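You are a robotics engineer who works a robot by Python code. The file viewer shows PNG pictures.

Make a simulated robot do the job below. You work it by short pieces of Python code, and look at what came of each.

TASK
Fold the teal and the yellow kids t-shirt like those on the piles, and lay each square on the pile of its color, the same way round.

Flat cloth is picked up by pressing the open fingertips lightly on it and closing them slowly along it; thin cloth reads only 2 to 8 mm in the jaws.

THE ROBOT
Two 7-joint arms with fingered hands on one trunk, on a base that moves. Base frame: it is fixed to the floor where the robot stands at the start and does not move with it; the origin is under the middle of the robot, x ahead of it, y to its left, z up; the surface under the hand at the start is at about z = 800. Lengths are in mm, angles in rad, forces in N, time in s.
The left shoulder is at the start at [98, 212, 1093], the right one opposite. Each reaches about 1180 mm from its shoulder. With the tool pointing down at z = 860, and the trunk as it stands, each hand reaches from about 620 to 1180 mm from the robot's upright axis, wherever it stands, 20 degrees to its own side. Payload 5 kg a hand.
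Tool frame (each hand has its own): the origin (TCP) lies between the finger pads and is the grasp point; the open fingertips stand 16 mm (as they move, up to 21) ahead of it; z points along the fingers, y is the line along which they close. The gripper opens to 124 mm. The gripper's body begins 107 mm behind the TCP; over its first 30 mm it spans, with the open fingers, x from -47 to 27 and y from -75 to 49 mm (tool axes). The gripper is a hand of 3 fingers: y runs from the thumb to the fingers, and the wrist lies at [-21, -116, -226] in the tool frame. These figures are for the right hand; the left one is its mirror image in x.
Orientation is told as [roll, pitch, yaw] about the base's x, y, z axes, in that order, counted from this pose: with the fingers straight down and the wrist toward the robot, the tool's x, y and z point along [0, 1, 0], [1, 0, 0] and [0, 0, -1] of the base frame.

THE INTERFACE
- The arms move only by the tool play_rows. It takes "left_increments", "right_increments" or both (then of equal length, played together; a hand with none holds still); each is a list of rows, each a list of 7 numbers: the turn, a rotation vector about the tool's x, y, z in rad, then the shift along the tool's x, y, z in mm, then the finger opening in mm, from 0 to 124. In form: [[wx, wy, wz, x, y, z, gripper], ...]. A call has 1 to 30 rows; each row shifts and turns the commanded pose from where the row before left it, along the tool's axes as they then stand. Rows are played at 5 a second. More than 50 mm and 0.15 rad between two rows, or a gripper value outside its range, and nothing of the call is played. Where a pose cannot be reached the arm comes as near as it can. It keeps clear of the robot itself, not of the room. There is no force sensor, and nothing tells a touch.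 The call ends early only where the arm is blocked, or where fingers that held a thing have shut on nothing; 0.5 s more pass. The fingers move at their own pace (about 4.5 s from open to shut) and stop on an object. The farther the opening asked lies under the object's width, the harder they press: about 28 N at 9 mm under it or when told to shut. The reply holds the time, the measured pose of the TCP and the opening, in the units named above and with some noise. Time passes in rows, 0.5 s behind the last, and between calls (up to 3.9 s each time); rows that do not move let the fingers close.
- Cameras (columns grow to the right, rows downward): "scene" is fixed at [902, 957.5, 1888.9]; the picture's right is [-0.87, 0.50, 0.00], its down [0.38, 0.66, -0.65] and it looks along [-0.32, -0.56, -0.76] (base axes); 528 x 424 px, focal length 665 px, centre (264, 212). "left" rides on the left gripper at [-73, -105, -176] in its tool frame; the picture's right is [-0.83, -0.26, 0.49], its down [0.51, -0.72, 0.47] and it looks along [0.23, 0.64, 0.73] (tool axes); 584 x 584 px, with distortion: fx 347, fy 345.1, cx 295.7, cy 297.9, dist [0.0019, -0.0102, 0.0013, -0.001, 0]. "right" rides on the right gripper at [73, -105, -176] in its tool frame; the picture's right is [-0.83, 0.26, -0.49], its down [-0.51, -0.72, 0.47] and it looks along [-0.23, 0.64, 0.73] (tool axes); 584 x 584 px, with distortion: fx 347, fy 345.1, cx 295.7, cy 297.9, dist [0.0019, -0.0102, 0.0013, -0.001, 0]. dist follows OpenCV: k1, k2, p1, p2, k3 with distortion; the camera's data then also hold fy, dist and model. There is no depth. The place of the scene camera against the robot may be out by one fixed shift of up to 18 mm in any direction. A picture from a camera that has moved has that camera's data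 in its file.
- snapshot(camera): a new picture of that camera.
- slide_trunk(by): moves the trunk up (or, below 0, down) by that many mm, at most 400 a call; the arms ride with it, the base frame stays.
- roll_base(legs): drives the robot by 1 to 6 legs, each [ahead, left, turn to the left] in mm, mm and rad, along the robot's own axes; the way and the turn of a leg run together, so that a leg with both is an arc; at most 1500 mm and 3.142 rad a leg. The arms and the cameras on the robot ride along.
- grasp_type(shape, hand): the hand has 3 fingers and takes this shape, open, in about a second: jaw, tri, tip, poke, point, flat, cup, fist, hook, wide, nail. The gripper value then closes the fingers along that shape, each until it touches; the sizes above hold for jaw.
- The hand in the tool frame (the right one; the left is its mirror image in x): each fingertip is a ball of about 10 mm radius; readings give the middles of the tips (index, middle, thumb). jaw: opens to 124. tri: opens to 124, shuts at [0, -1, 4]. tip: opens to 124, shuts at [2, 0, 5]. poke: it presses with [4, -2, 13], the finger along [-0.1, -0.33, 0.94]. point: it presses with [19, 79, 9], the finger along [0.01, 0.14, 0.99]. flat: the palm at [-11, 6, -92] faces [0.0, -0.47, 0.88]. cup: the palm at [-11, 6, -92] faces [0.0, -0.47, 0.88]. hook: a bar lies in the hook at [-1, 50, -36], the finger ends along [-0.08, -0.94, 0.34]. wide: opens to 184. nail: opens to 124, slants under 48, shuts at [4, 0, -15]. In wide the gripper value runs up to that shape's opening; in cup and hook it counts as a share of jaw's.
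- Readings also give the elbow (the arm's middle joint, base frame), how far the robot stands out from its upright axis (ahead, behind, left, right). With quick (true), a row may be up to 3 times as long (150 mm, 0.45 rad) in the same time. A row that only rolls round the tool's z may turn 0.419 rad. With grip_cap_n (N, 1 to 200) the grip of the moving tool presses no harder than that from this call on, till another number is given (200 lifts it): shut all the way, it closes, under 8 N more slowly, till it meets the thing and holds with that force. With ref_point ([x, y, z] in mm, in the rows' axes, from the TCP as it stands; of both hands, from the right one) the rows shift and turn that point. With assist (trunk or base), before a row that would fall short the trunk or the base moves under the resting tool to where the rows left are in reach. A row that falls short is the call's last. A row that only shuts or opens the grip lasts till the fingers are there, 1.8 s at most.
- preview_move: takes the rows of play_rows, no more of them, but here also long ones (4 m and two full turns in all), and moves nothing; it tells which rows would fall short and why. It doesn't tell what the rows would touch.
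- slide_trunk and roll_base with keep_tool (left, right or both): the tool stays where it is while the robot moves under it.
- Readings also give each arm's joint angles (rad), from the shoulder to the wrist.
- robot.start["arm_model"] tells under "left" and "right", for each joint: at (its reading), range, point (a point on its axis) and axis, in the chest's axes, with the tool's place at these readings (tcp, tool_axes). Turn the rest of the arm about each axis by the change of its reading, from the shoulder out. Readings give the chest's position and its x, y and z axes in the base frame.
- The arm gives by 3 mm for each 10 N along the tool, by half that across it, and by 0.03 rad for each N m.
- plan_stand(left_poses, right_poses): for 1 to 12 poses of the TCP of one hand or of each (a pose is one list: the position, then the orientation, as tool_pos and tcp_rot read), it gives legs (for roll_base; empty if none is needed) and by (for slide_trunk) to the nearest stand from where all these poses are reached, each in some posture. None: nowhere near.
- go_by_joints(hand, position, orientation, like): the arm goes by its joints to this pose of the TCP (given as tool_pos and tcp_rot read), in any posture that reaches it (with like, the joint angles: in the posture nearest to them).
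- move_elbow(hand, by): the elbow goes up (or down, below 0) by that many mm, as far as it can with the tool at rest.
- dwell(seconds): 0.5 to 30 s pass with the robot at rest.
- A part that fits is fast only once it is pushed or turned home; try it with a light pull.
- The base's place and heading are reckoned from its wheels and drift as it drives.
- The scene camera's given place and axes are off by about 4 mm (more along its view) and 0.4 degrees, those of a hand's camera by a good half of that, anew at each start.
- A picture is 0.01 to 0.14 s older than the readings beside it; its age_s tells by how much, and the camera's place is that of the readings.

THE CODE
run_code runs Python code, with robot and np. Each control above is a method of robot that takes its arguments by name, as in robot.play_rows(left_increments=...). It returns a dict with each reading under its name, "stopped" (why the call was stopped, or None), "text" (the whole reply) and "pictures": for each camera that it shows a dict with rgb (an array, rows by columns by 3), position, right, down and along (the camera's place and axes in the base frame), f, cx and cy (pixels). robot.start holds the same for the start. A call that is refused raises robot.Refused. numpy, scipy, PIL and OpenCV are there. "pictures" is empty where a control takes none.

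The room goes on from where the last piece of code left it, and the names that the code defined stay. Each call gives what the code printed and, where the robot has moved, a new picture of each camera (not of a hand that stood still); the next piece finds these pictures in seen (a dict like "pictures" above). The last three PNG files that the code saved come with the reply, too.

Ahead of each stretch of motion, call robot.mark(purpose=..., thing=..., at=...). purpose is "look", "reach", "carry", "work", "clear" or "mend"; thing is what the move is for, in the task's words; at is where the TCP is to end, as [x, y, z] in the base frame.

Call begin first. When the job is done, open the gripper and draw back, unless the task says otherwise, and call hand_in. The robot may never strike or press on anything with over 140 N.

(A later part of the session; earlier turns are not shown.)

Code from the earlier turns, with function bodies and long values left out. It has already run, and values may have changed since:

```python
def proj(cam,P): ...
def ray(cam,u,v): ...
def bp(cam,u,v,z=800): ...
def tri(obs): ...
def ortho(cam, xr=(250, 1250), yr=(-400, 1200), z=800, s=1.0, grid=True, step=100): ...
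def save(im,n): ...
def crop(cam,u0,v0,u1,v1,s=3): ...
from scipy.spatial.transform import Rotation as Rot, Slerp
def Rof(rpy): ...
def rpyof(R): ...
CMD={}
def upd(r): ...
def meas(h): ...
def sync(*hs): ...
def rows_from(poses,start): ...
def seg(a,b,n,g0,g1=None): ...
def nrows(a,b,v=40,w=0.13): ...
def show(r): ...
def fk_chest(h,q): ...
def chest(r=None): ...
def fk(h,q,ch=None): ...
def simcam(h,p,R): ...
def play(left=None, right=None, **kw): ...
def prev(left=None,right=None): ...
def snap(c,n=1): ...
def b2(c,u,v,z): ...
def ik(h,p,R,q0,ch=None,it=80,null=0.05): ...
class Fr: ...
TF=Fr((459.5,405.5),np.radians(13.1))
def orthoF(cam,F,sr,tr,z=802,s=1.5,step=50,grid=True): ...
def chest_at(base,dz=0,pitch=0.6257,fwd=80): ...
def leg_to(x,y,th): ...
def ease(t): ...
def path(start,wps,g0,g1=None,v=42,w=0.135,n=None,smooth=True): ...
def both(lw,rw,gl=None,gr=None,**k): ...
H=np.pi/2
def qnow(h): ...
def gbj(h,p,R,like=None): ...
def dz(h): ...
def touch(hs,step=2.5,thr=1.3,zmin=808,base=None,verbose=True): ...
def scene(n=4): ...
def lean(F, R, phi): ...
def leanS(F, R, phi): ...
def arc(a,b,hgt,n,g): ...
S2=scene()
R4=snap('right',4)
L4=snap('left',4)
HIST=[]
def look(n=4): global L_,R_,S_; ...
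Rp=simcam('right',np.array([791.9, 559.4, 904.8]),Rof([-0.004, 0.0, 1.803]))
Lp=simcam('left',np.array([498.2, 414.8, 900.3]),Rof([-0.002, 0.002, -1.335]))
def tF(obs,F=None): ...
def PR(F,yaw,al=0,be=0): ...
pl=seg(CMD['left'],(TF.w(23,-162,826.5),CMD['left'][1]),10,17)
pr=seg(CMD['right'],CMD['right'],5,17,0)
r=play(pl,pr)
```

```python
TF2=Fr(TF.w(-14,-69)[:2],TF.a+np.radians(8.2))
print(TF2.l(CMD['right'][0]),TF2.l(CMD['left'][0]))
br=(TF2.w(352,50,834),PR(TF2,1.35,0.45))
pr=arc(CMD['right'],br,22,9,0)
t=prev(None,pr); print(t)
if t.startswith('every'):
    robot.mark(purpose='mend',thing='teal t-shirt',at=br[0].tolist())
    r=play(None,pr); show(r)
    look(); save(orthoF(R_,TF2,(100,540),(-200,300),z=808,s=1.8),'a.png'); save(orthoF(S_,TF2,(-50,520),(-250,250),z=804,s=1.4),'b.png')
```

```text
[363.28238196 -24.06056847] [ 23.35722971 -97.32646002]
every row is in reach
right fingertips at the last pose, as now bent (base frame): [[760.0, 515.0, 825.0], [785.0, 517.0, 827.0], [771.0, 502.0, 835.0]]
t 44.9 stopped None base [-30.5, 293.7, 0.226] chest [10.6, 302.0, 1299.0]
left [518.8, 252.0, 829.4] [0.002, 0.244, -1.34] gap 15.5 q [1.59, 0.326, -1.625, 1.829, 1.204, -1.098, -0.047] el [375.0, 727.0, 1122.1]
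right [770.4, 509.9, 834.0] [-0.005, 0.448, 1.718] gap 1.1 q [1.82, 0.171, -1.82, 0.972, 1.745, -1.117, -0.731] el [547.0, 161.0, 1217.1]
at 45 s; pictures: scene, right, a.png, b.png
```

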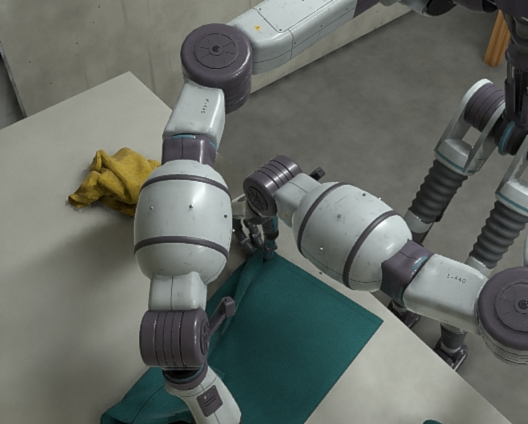

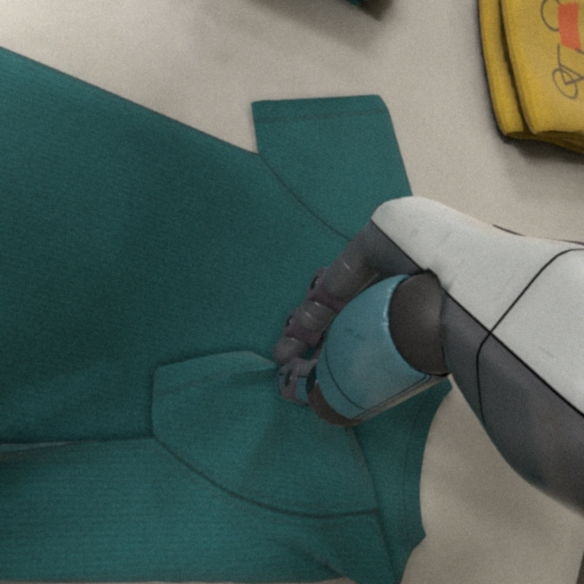

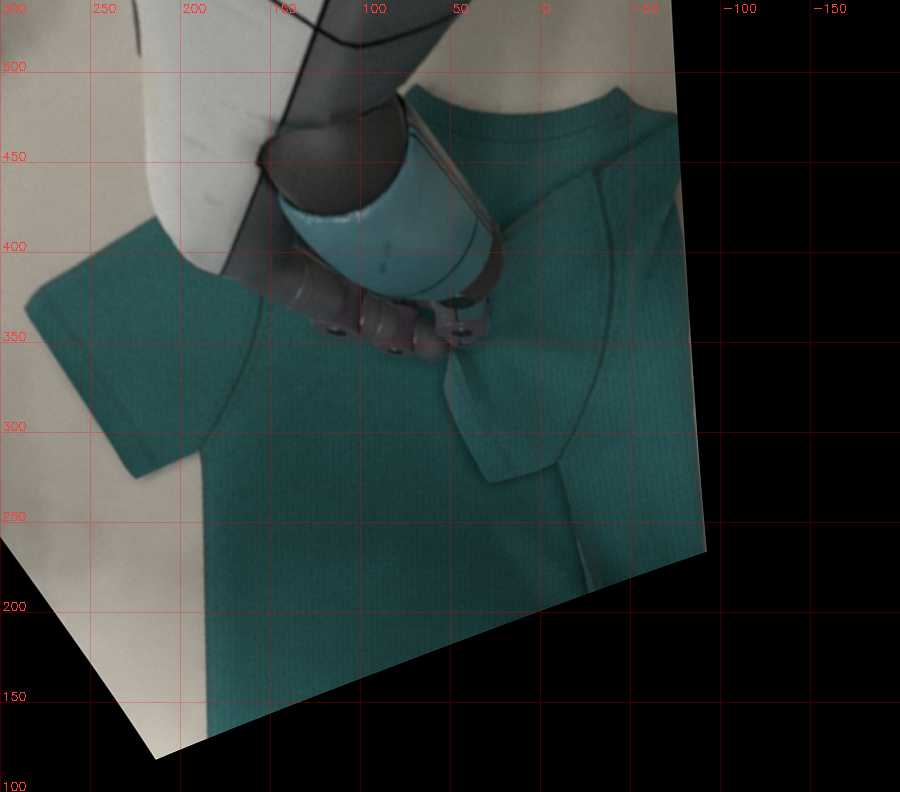

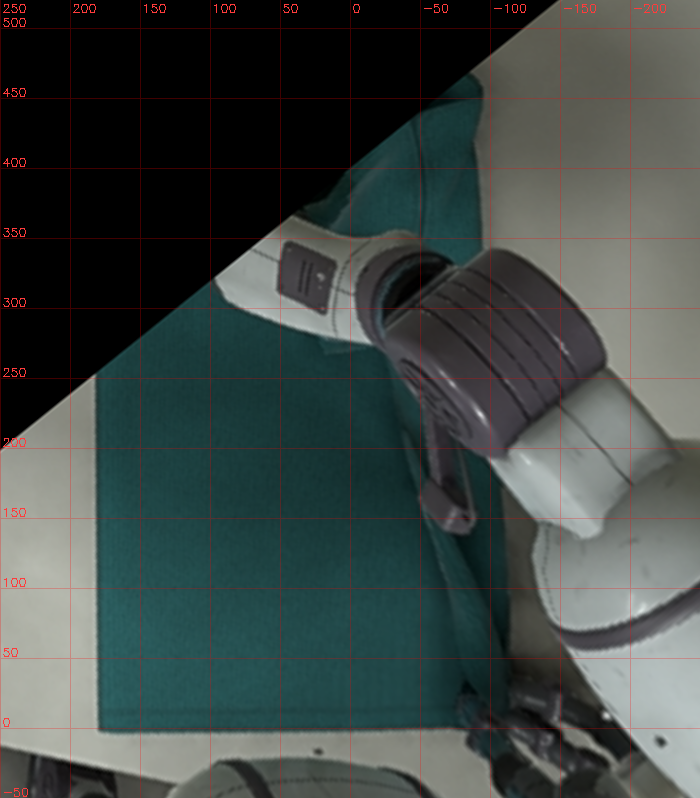

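```python
robot.mark(purpose='clear',thing='teal t-shirt',at=TF2.w(345,55,880).tolist())
a=CMD['right']; b=(a[0]+[0,0,4],a[1]); c=(TF2.w(345,58,885),PR(TF2,1.35,0.3))
pr=seg(a,b,4,0,20)+[(b[0],b[1],20)]+seg(b,c,3,20)
r=play(None,pr); show(r)
look(6); save(orthoF(R_,TF2,(50,540),(-200,300),z=808,s=1.8),'a.png')
def bright(im,k=2.0): return np.clip(im.astype(float)*k,0,255).astype(np.uint8)
save(bright(crop(L_,270,310,380,430,9)),'b.png'); save(bright(orthoF(L_,TF2,(-30,170),(-160,20),z=807,s=5,step=20)),'c.png')
```

```text
t 47.9 stopped None base [-30.6, 293.7, 0.226] chest [10.0, 302.3, 1299.8]
left [518.5, 252.3, 829.2] [0.002, 0.244, -1.34] gap 16.3 q [1.587, 0.326, -1.627, 1.827, 1.204, -1.096, -0.049] el [374.9, 727.0, 1122.9]
right [760.4, 514.5, 884.8] [-0.002, 0.3, 1.722] gap 18.5 q [1.848, 0.272, -1.749, 1.112, 1.803, -1.072, -0.731] el [552.0, 113.1, 1235.1]
at 48 s; pictures: scene, right, a.png, b.png, c.png
```

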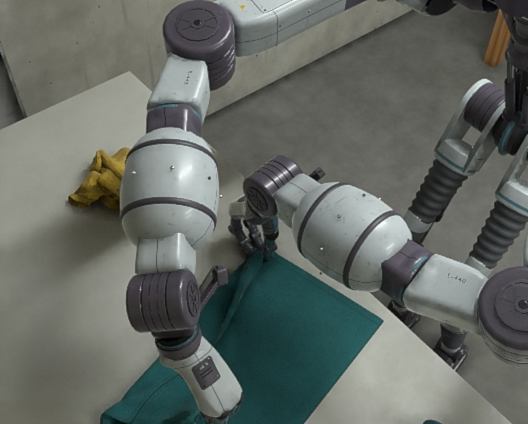

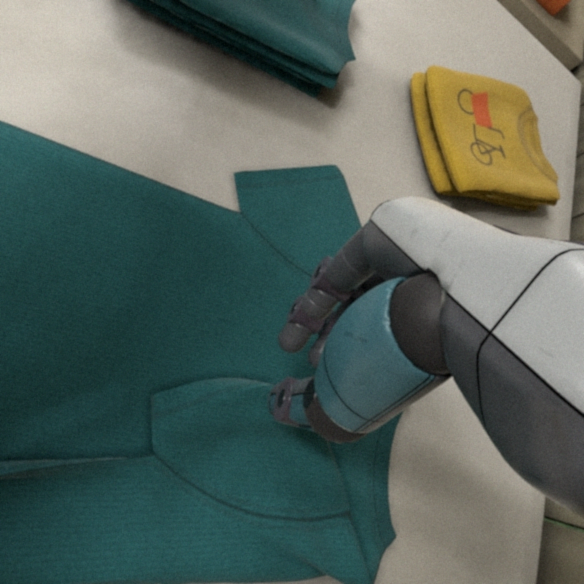

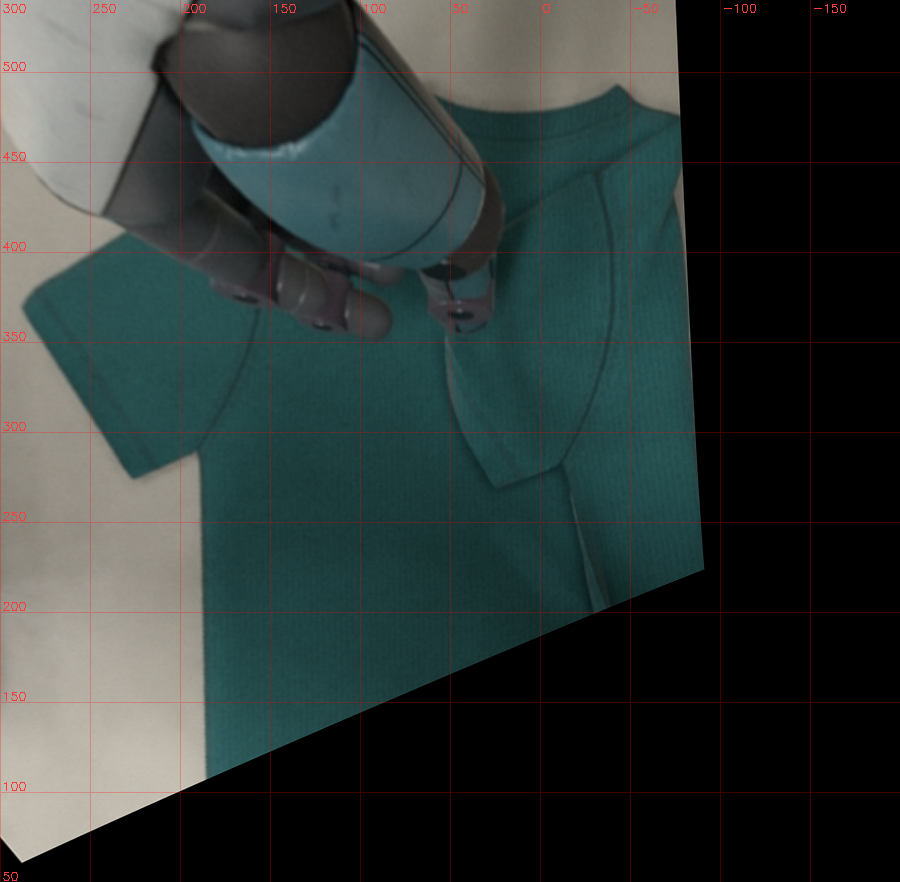

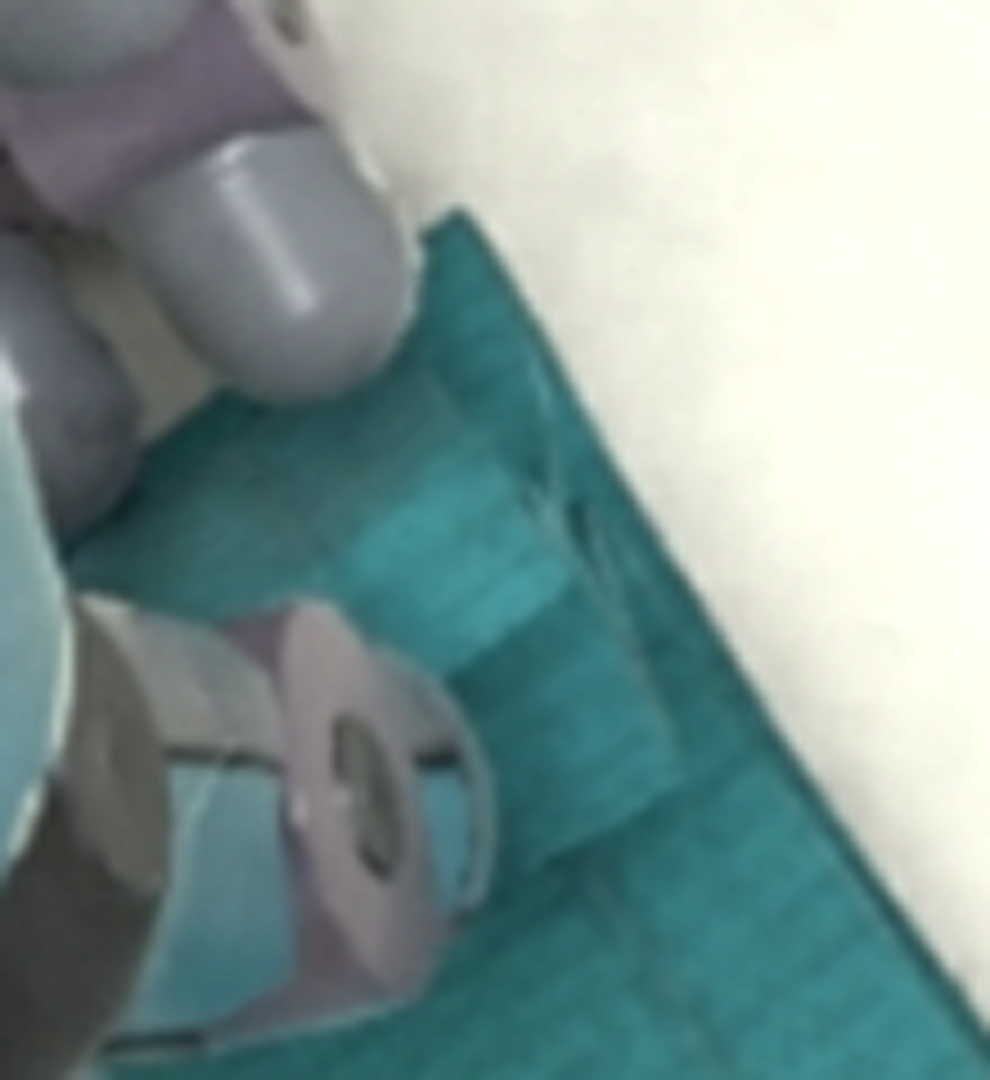

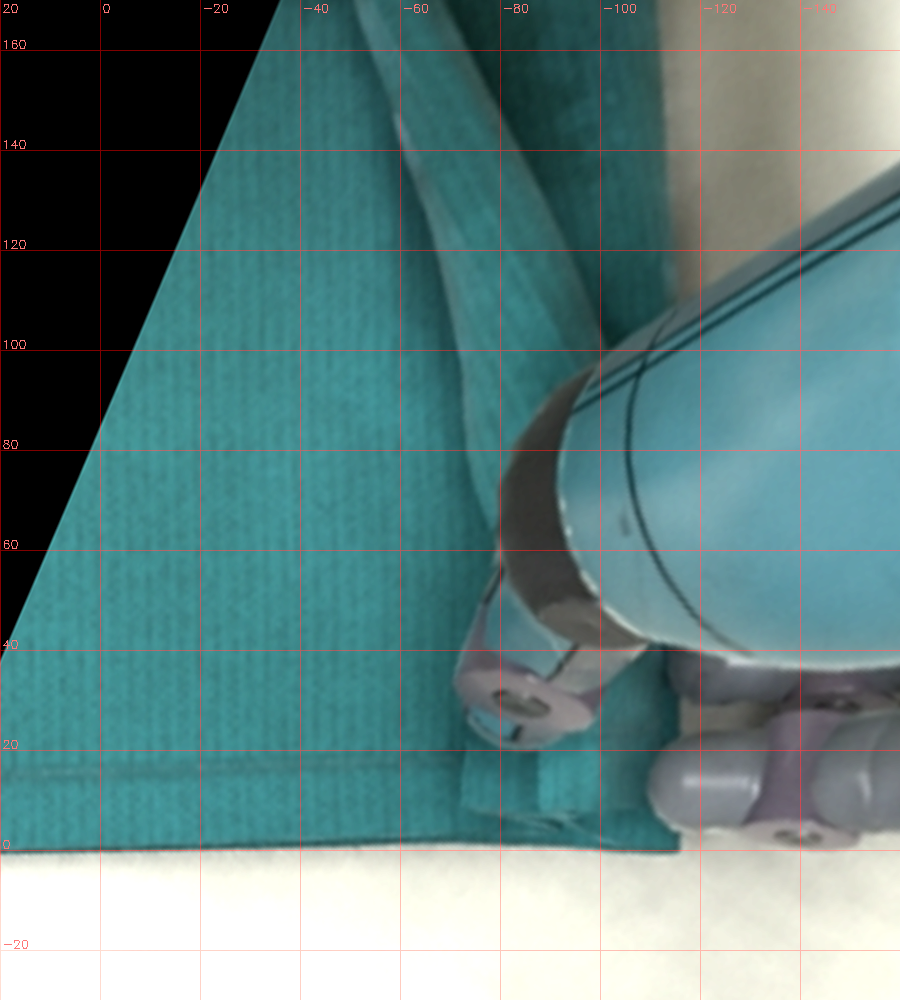

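```python
pl,pr=both([(TF2.w(23,-90,875),PR(TF2,-H-0.1,0.2)),(TF2.w(22,60,890),PR(TF2,-H,0.05)),(TF2.w(22,165,855),PR(TF2,-H))],
           [(TF2.w(280,-10,900),PR(TF2,1.4,0.15)),(TF2.w(100,-100,900),PR(TF2,H,-0.15)),(TF2.w(20,-88,862),PR(TF2,H,-0.3))],17,17,v=35)
t=prev(pl,pr); print(t,len(pl))
if t.startswith('every'):
    robot.mark(purpose='mend',thing='teal t-shirt',at=pr[-1][0].tolist())
    r=play(pl,pr); show(r)
    look(); save(np.hstack([bright(orthoF(L_,TF2,(-40,200),(60,260),z=804,s=3,step=20),1.5),bright(orthoF(R_,TF2,(-40,200),(-170,30),z=806,s=3,step=20),1.3)]),'a.png')
```

```text
every row is in reach
left fingertips at the last pose, as now bent (base frame): [[420.0, 477.0, 851.0], [442.0, 486.0, 852.0], [415.0, 515.0, 852.0]]
right fingertips at the last pose, as now bent (base frame): [[496.0, 275.0, 863.0], [519.0, 285.0, 863.0], [518.0, 243.0, 852.0]] 12
t 51.0 stopped None base [-30.6, 293.7, 0.226] chest [10.3, 302.3, 1299.3]
left [421.4, 497.0, 856.1] [0.0, 0.0, -1.201] gap 16.3 q [1.485, 1.042, -1.55, 2.21, 1.339, -0.784, -0.321] el [129.0, 952.0, 1167.9]
right [511.0, 259.8, 862.3] [-0.005, -0.295, 1.944] gap 17.0 q [1.485, 1.126, -1.55, 1.957, 2.194, -0.806, -1.372] el [378.3, -257.1, 1184.2]
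at 51 s; pictures: scene, right, left, a.png
```

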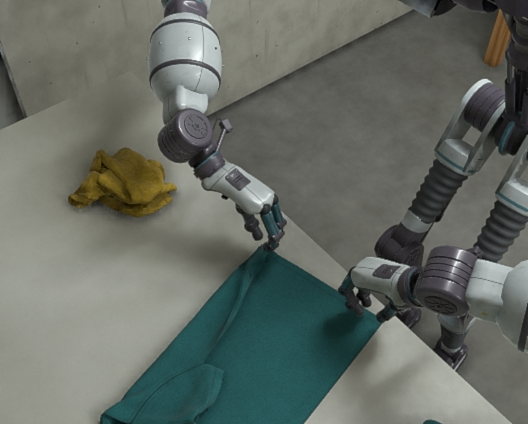

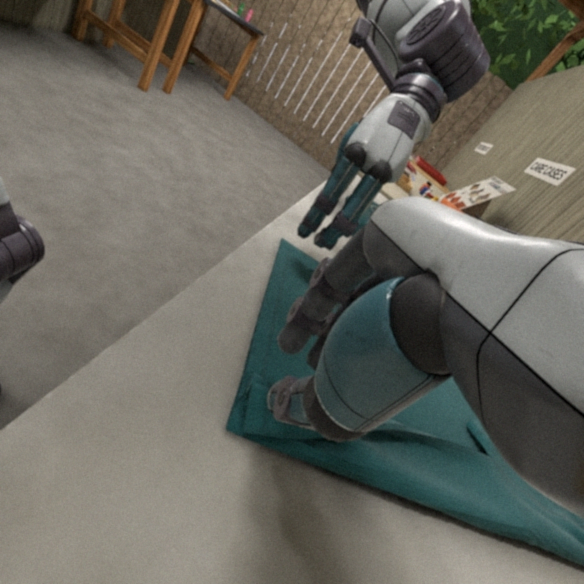

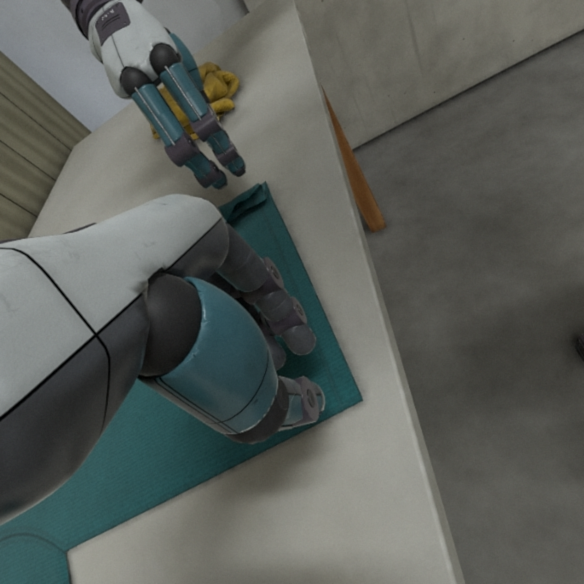

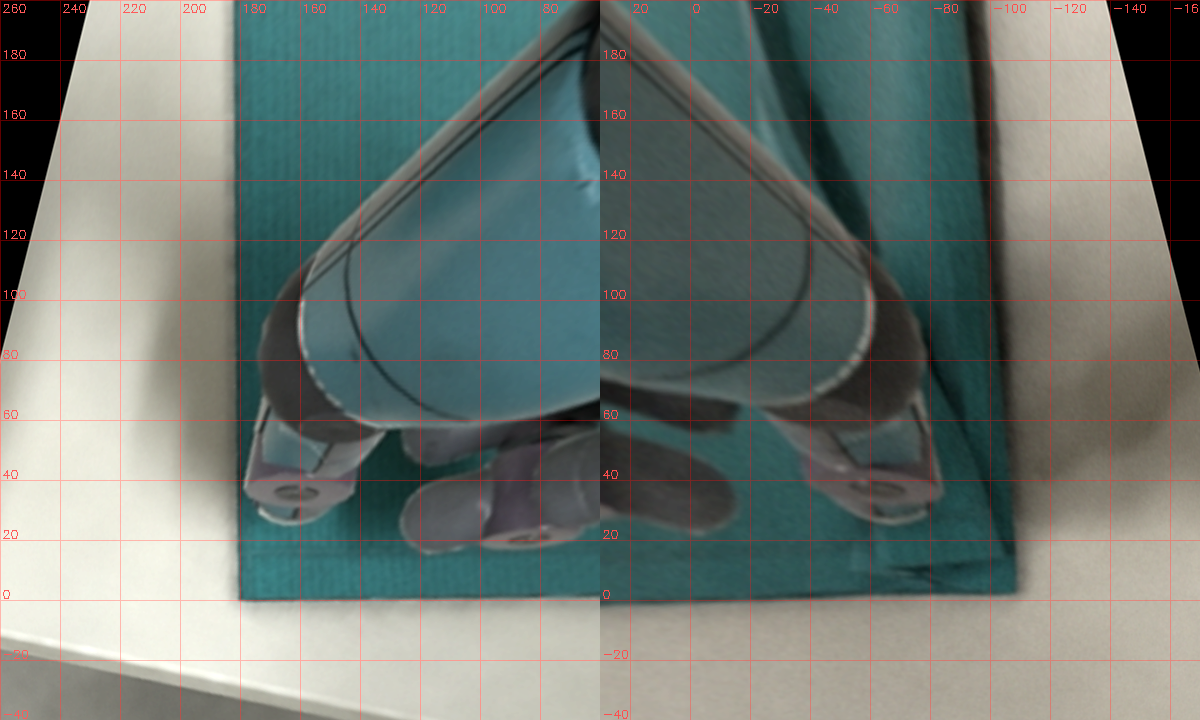

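```python
look(8); save(bright(crop(R_,215,360,345,470,9),1.9),'a.png'); save(bright(crop(L_,210,170,290,235,12),2.2),'b.png'); save(bright(crop(S_,195,235,300,375,7),2),'c.png')
print(tF([(R_,226,430),(L_,266,182)],TF2))
```

```text
(array([   2.8, -110.4,  808.1]), array([0.4, 0.4]))
at 51 s; pictures: a.png, b.png, c.png
```

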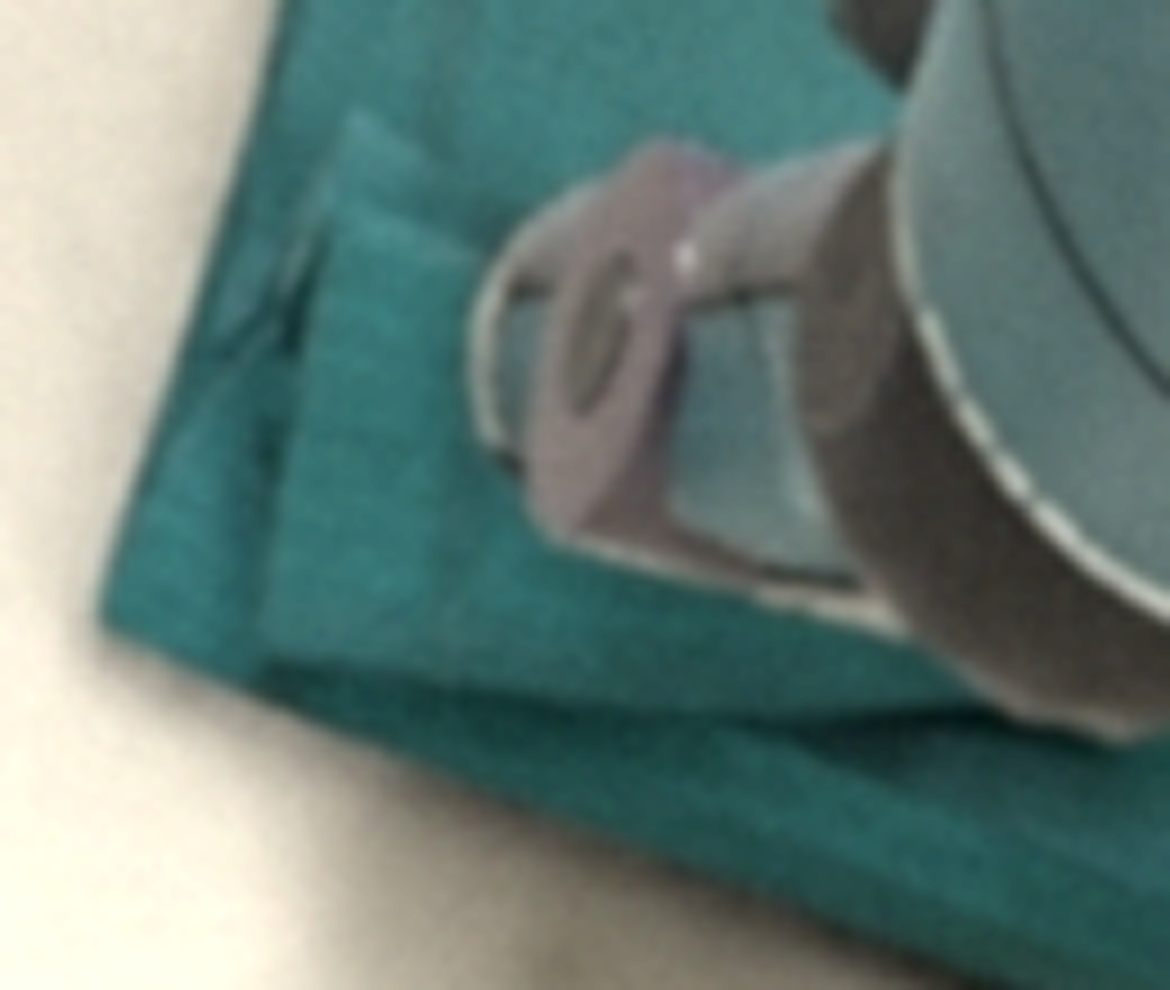

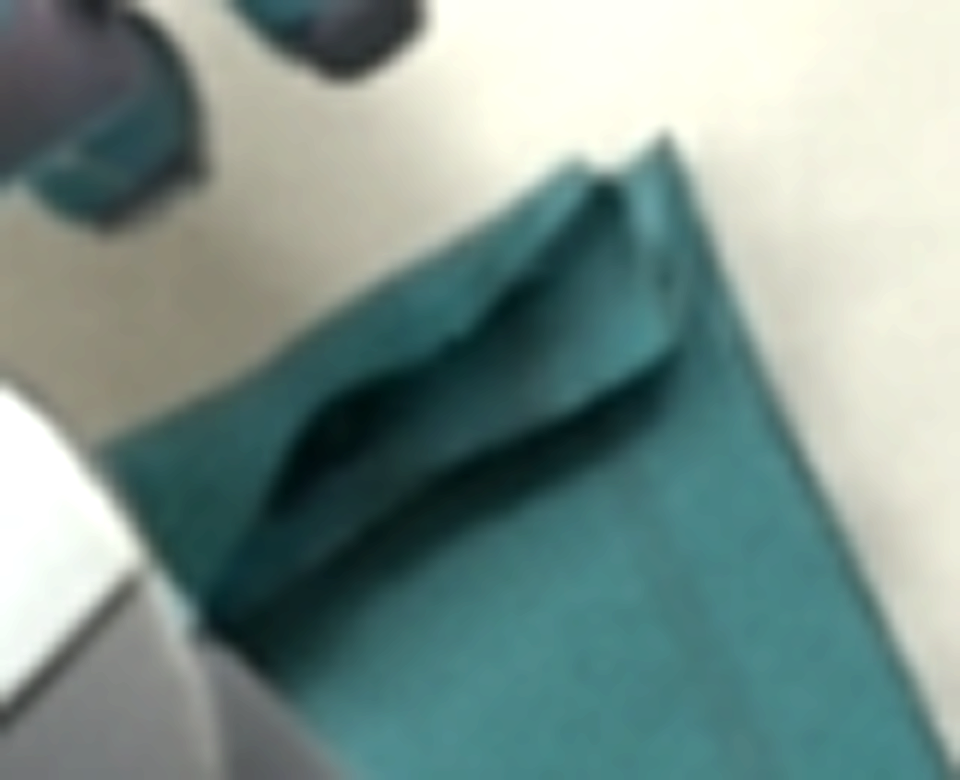

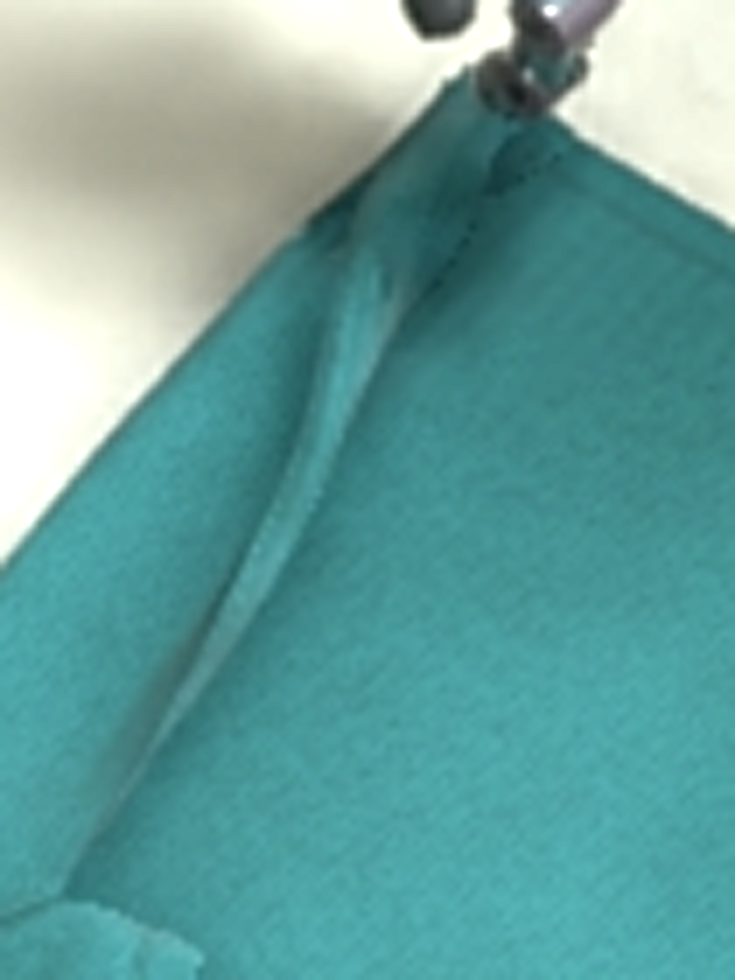

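```python
print(tF([(R_,215+262/9,360+655/9),(L_,210+575/12,170+160/12)],TF2))
print(tF([(R_,215+355/9,360+115/9),(L_,210+680/12,170+345/12)],TF2))
print(tF([(R_,215+335/9,360+215/9),(L_,210+630/12,170+190/12)],TF2))
for uv in[(215+450/9,360+682/9),(215+700/9,360+712/9),(215+980/9,360+705/9)]:
    print([TF2.l(bp(R_,*uv,z)).round(1) for z in(812,818,824)])
for uv in[(195+375/7,235+190/7),(195+345/7,235+260/7),(195+320/7,235+380/7),(195+270/7,235+530/7)]:
    print('S',[TF2.l(bp(S_,*uv,z)).round(1) for z in(812,818,824)])
```

```text
(array([  12.3, -110.3,  813.2]), array([0.4, 0.4]))
(array([  7.2, -65.2, 817.5]), array([0.2, 0.2]))
(array([  5.1, -81.5, 824. ]), array([0.3, 0.3]))
[array([  27.8, -104.6]), array([  25.1, -109. ]), array([  22.5, -113.4])]
[array([ 48.7, -97.3]), array([  45.3, -101.9]), array([  42. , -106.5])]
[array([ 74.4, -84.7]), array([ 70.2, -89.7]), array([ 66.1, -94.7])]
S [array([  57.4, -100.5]), array([ 60.7, -97.7]), array([ 64. , -94.8])]
S [array([ 81.5, -91.5]), array([ 84.7, -88.7]), array([ 87.8, -85.9])]
S [array([116.9, -70.9]), array([119.9, -68.1]), array([122.8, -65.4])]
S [array([162.4, -50.1]), array([165.1, -47.5]), array([167.8, -44.9])]
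at 51 s; pictures: none, as the robot has not moved
```

```python
robot.mark(purpose='mend',thing='teal t-shirt',at=TF2.w(31,-102,828).tolist())
RR=PR(TF2,H-0.15,-0.22)
pl,pr=both([(TF2.w(21,164,823),PR(TF2,-H))],[(TF2.w(31,-103,848),RR),(TF2.w(31,-102,828.5),RR)],17,17,v=12)
r=play(pl,pr); print(dz('left'),dz('right'))
if dz('left')<1.3: r=touch(['left'],step=2,zmin=816)
pl=seg(CMD['left'],(TF2.w(21,156,CMD['left'][0][2]-0.5),CMD['left'][1]),6,17,0)
pr=seg(CMD['right'],(TF2.w(30,-109,828),RR),6,17,0)
r=play(pl+[pl[-1]],pr); show(r); print(dz('left'),dz('right'))
look(); save(np.hstack([bright(crop(R_,200,290,380,460,4),1.6),bright(crop(L_,220,290,400,460,4),1.8)]),'a.png')
```

```text
1.6000000000000227 0.10000000000002274
t 54.3 stopped None base [-30.6, 293.7, 0.226] chest [10.6, 302.4, 1299.3]
left [424.1, 488.7, 823.4] [0.0, 0.002, -1.199] gap 7.4 q [1.436, 1.005, -1.56, 2.169, 1.283, -0.756, -0.316] el [136.0, 944.1, 1149.0]
right [528.2, 244.7, 828.1] [-0.003, -0.221, 1.799] gap 0.0 q [1.47, 1.14, -1.585, 1.955, 2.059, -0.689, -1.227] el [371.2, -262.2, 1182.0]
0.8999999999999773 0.10000000000002274
at 54 s; pictures: scene, right, left, a.png
```

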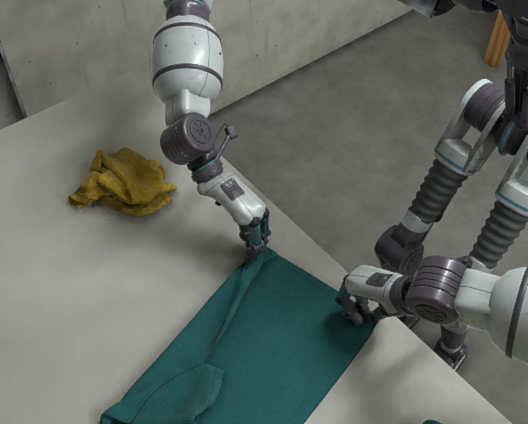

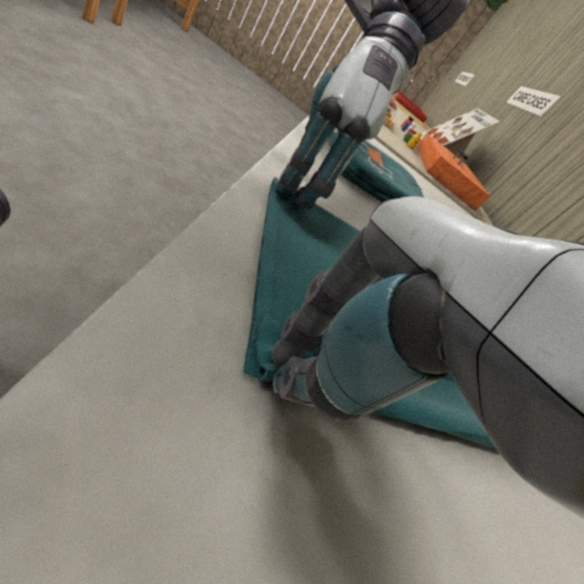

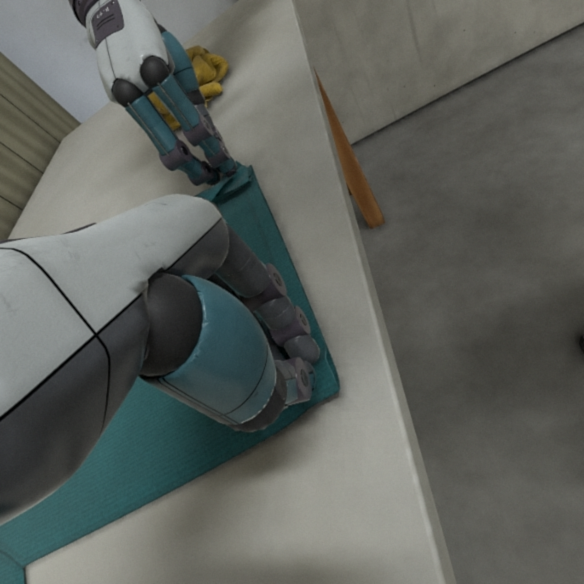

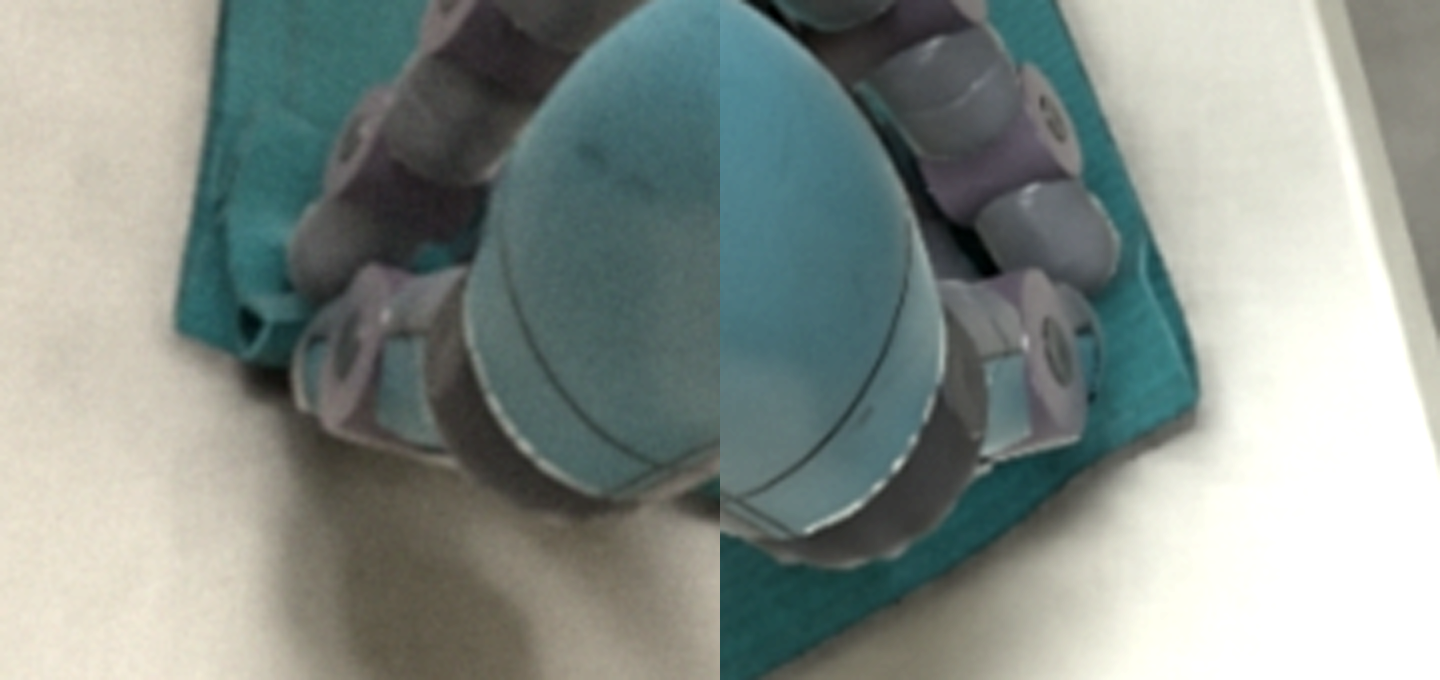

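```python
br=(TF2.w(26,-24,834),PR(TF2,H,0.45))
pr=arc(CMD['right'],br,40,10,0)
t=prev(None,pr); print(t)
if t.startswith('every'):
    robot.mark(purpose='mend',thing='teal t-shirt',at=br[0].tolist())
    r=play(None,pr); show(r)
    look(); save(bright(orthoF(R_,TF2,(-50,400),(-200,250),z=808,s=2.2),1.4),'a.png'); save(bright(orthoF(S_,TF2,(-50,520),(-250,250),z=806,s=1.4),1.4),'b.png')
```

```text
every row is in reach
right fingertips at the last pose, as now bent (base frame): [[484.0, 322.0, 826.0], [508.0, 328.0, 828.0], [497.0, 313.0, 834.0]]
t 56.9 stopped None base [-30.5, 293.7, 0.226] chest [10.8, 302.8, 1299.1]
left [424.3, 488.9, 823.4] [0.0, 0.002, -1.199] gap 7.0 q [1.438, 1.007, -1.56, 2.169, 1.283, -0.756, -0.314] el [136.0, 944.1, 1149.0]
right [494.2, 321.8, 834.1] [-0.003, 0.454, 1.944] gap 0.0 q [1.789, 0.726, -1.847, 2.068, 1.328, -1.114, -0.337] el [505.9, -99.1, 1217.0]
at 58 s; pictures: scene, right, a.png, b.png
```

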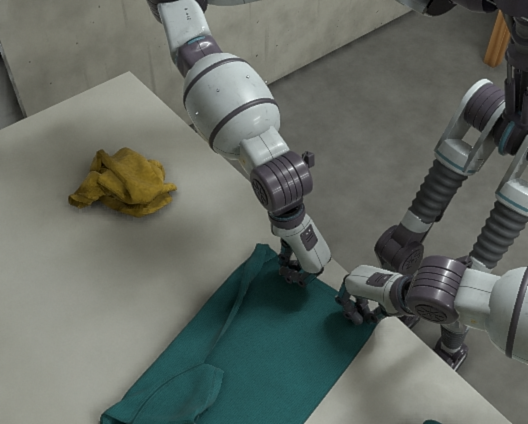

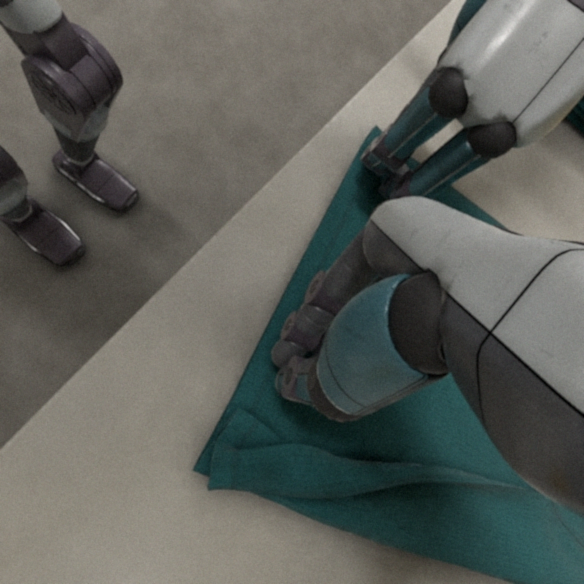

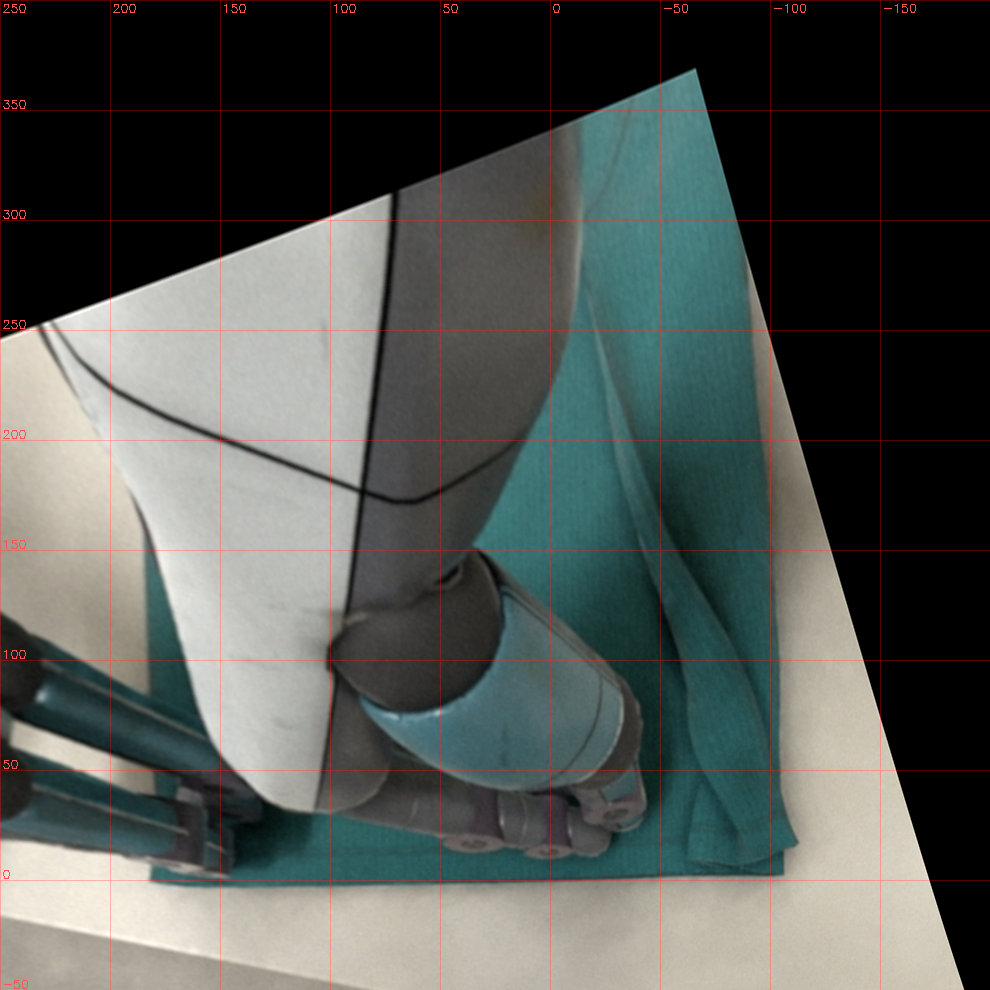

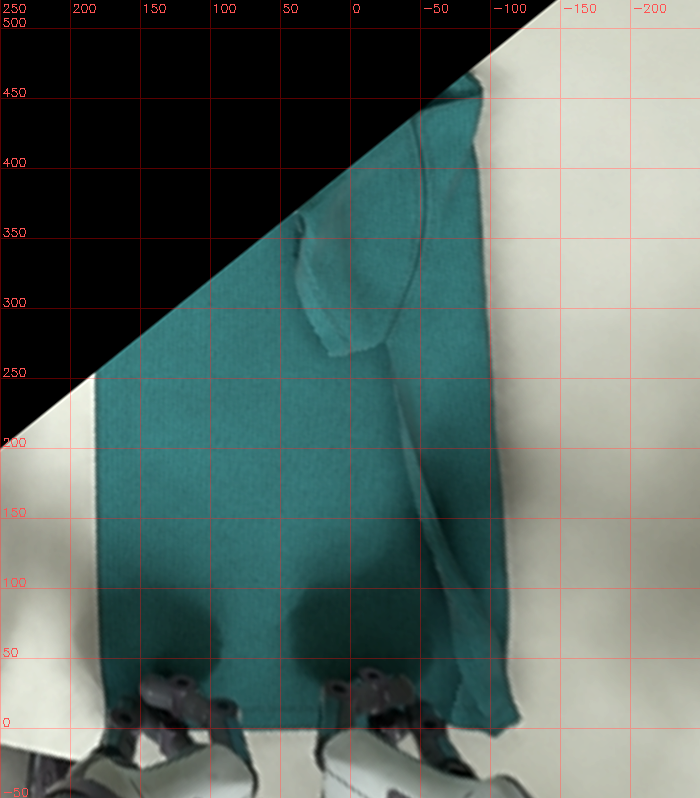

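```python
robot.mark(purpose='mend',thing='teal t-shirt',at=TF2.w(28,-103,824).tolist())
RR=PR(TF2,H,-0.08)
pr=path(CMD['right'],[(TF2.w(27,-50,862),PR(TF2,H,0.25)),(TF2.w(28,-103,856),RR),(TF2.w(28,-104,827),RR)],0,27,v=20)
pr=[(p,R,min(27,6*(i+1))) for i,(p,R,g) in enumerate(pr)]
pl=seg(CMD['left'],(TF2.w(21,152,821.5),CMD['left'][1]),4,0)
r=play(pl,pr,grip_cap_n=200); print(dz('left'),dz('right'))
if dz('right')<1.6: r=touch(['right'],step=2.5,thr=1.6,zmin=816)
show(r); print(r['left_fingertips'])
look(); save(np.hstack([bright(crop(R_,200,290,380,460,4),1.6),bright(crop(L_,220,290,400,460,4),1.8)]),'a.png')
```

```text
1.3999999999999773 0.39999999999997726
[('right', np.float64(824.5), np.float64(0.4), 25.9, [-0.005, -0.077])]
[('right', np.float64(822.0), np.float64(0.7), 25.9, [-0.005, -0.077])]
[('right', np.float64(819.5), np.float64(2.1), 26.6, [-0.007, -0.079])]
t 61.7 stopped None base [-30.5, 293.7, 0.226] chest [10.3, 302.5, 1299.3]
left [425.1, 485.1, 823.1] [0.0, 0.002, -1.199] gap 0.0 q [1.436, 0.998, -1.56, 2.168, 1.274, -0.757, -0.305] el [139.2, 942.1, 1147.9]
right [524.4, 248.7, 821.6] [-0.007, -0.079, 1.946] gap 26.6 q [1.576, 1.07, -1.672, 1.953, 1.913, -0.801, -1.15] el [402.0, -237.0, 1191.0]
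[[-9.4, 3.2, 4.9], [14.6, 3.9, 5.0], [3.4, -0.9, 2.1]]
at 62 s; pictures: scene, right, left, a.png
```

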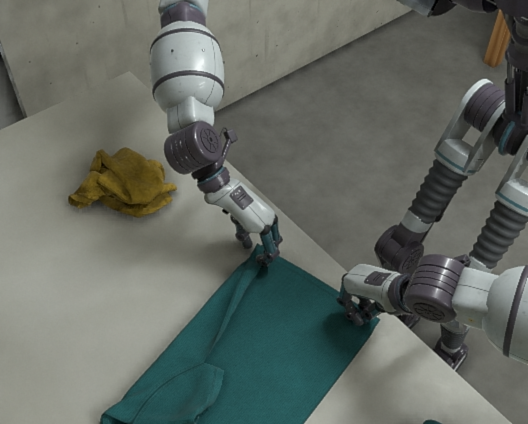

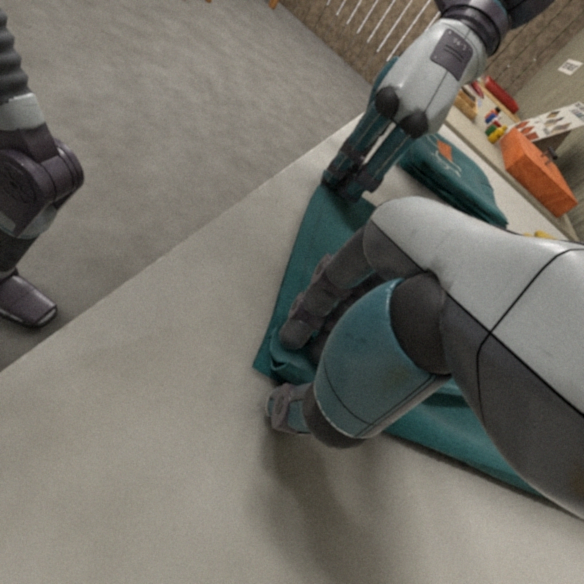

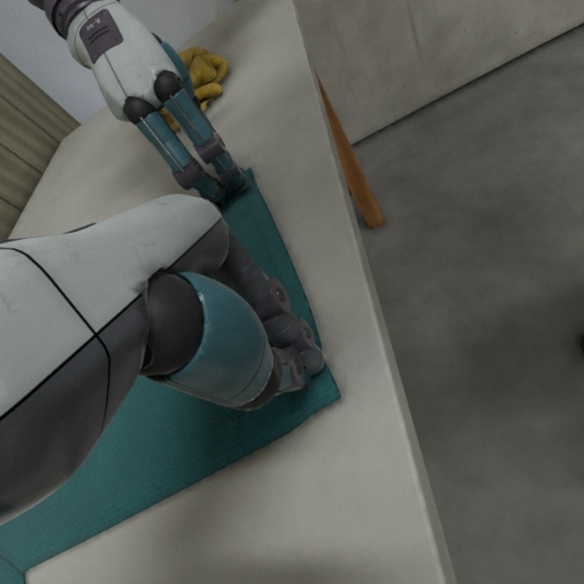

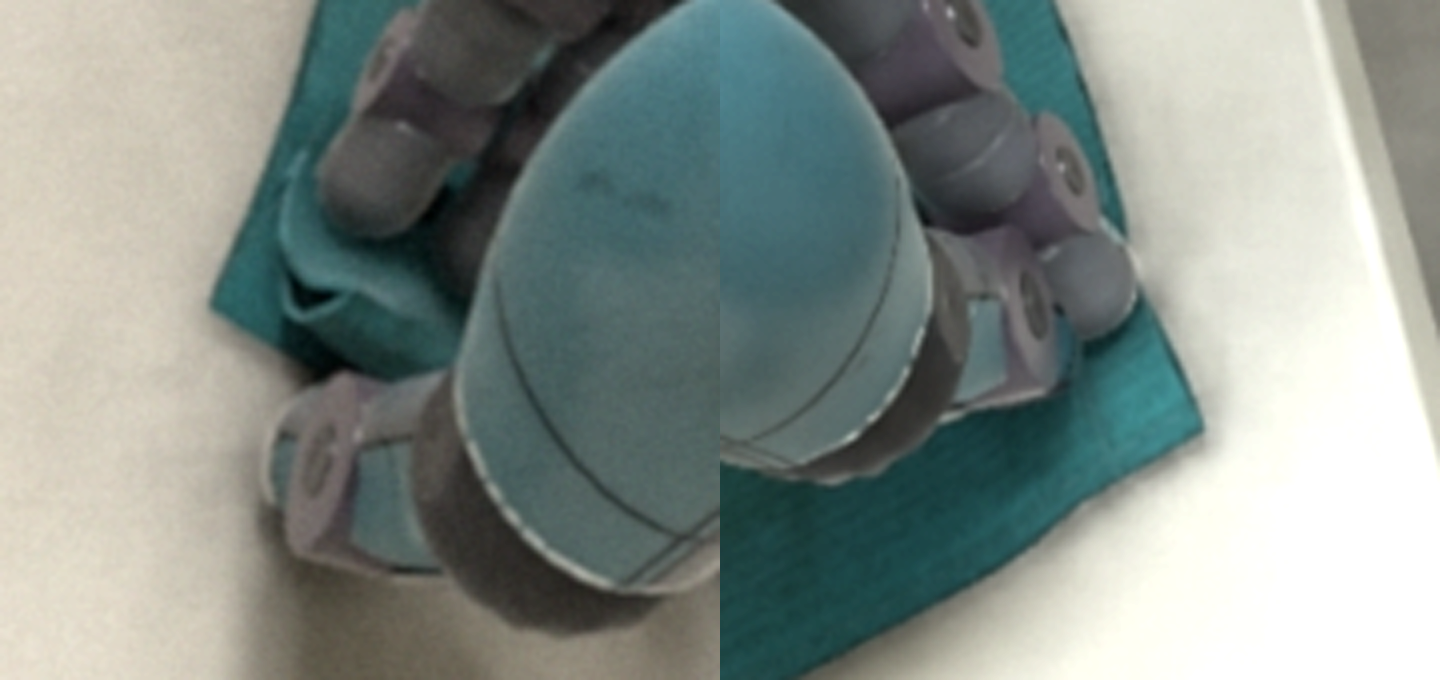

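```python
a=CMD['right']; b=(TF2.w(27,-112,823),RR)
pr=seg(a,b,7,27,0); pr+=[pr[-1]]*2
r=play(None,pr); print(r['right_finger_gap'],r['right_fingertips'])
if r['right_finger_gap']>0.5:
    pr=path(CMD['right'],[(TF2.w(27,-100,862),PR(TF2,H,0.1))],0,v=12)
    r=play(None,pr); print(r['right_finger_gap'],r['right_fingertips'])
look(); save(np.hstack([bright(crop(R_,200,290,380,460,4),1.6),bright(crop(L_,150,100,330,270,4),1.8)]),'a.png')
```

```text
5.2 [[8.3, 11.2, 3.7], [-15.5, 9.0, 1.3], [0.2, -5.1, 0.6]]
2.6 [[9.3, 10.9, 5.6], [-15.6, 8.0, 3.1], [0.9, -3.1, 0.8]]
at 66 s; pictures: scene, right, a.png
```

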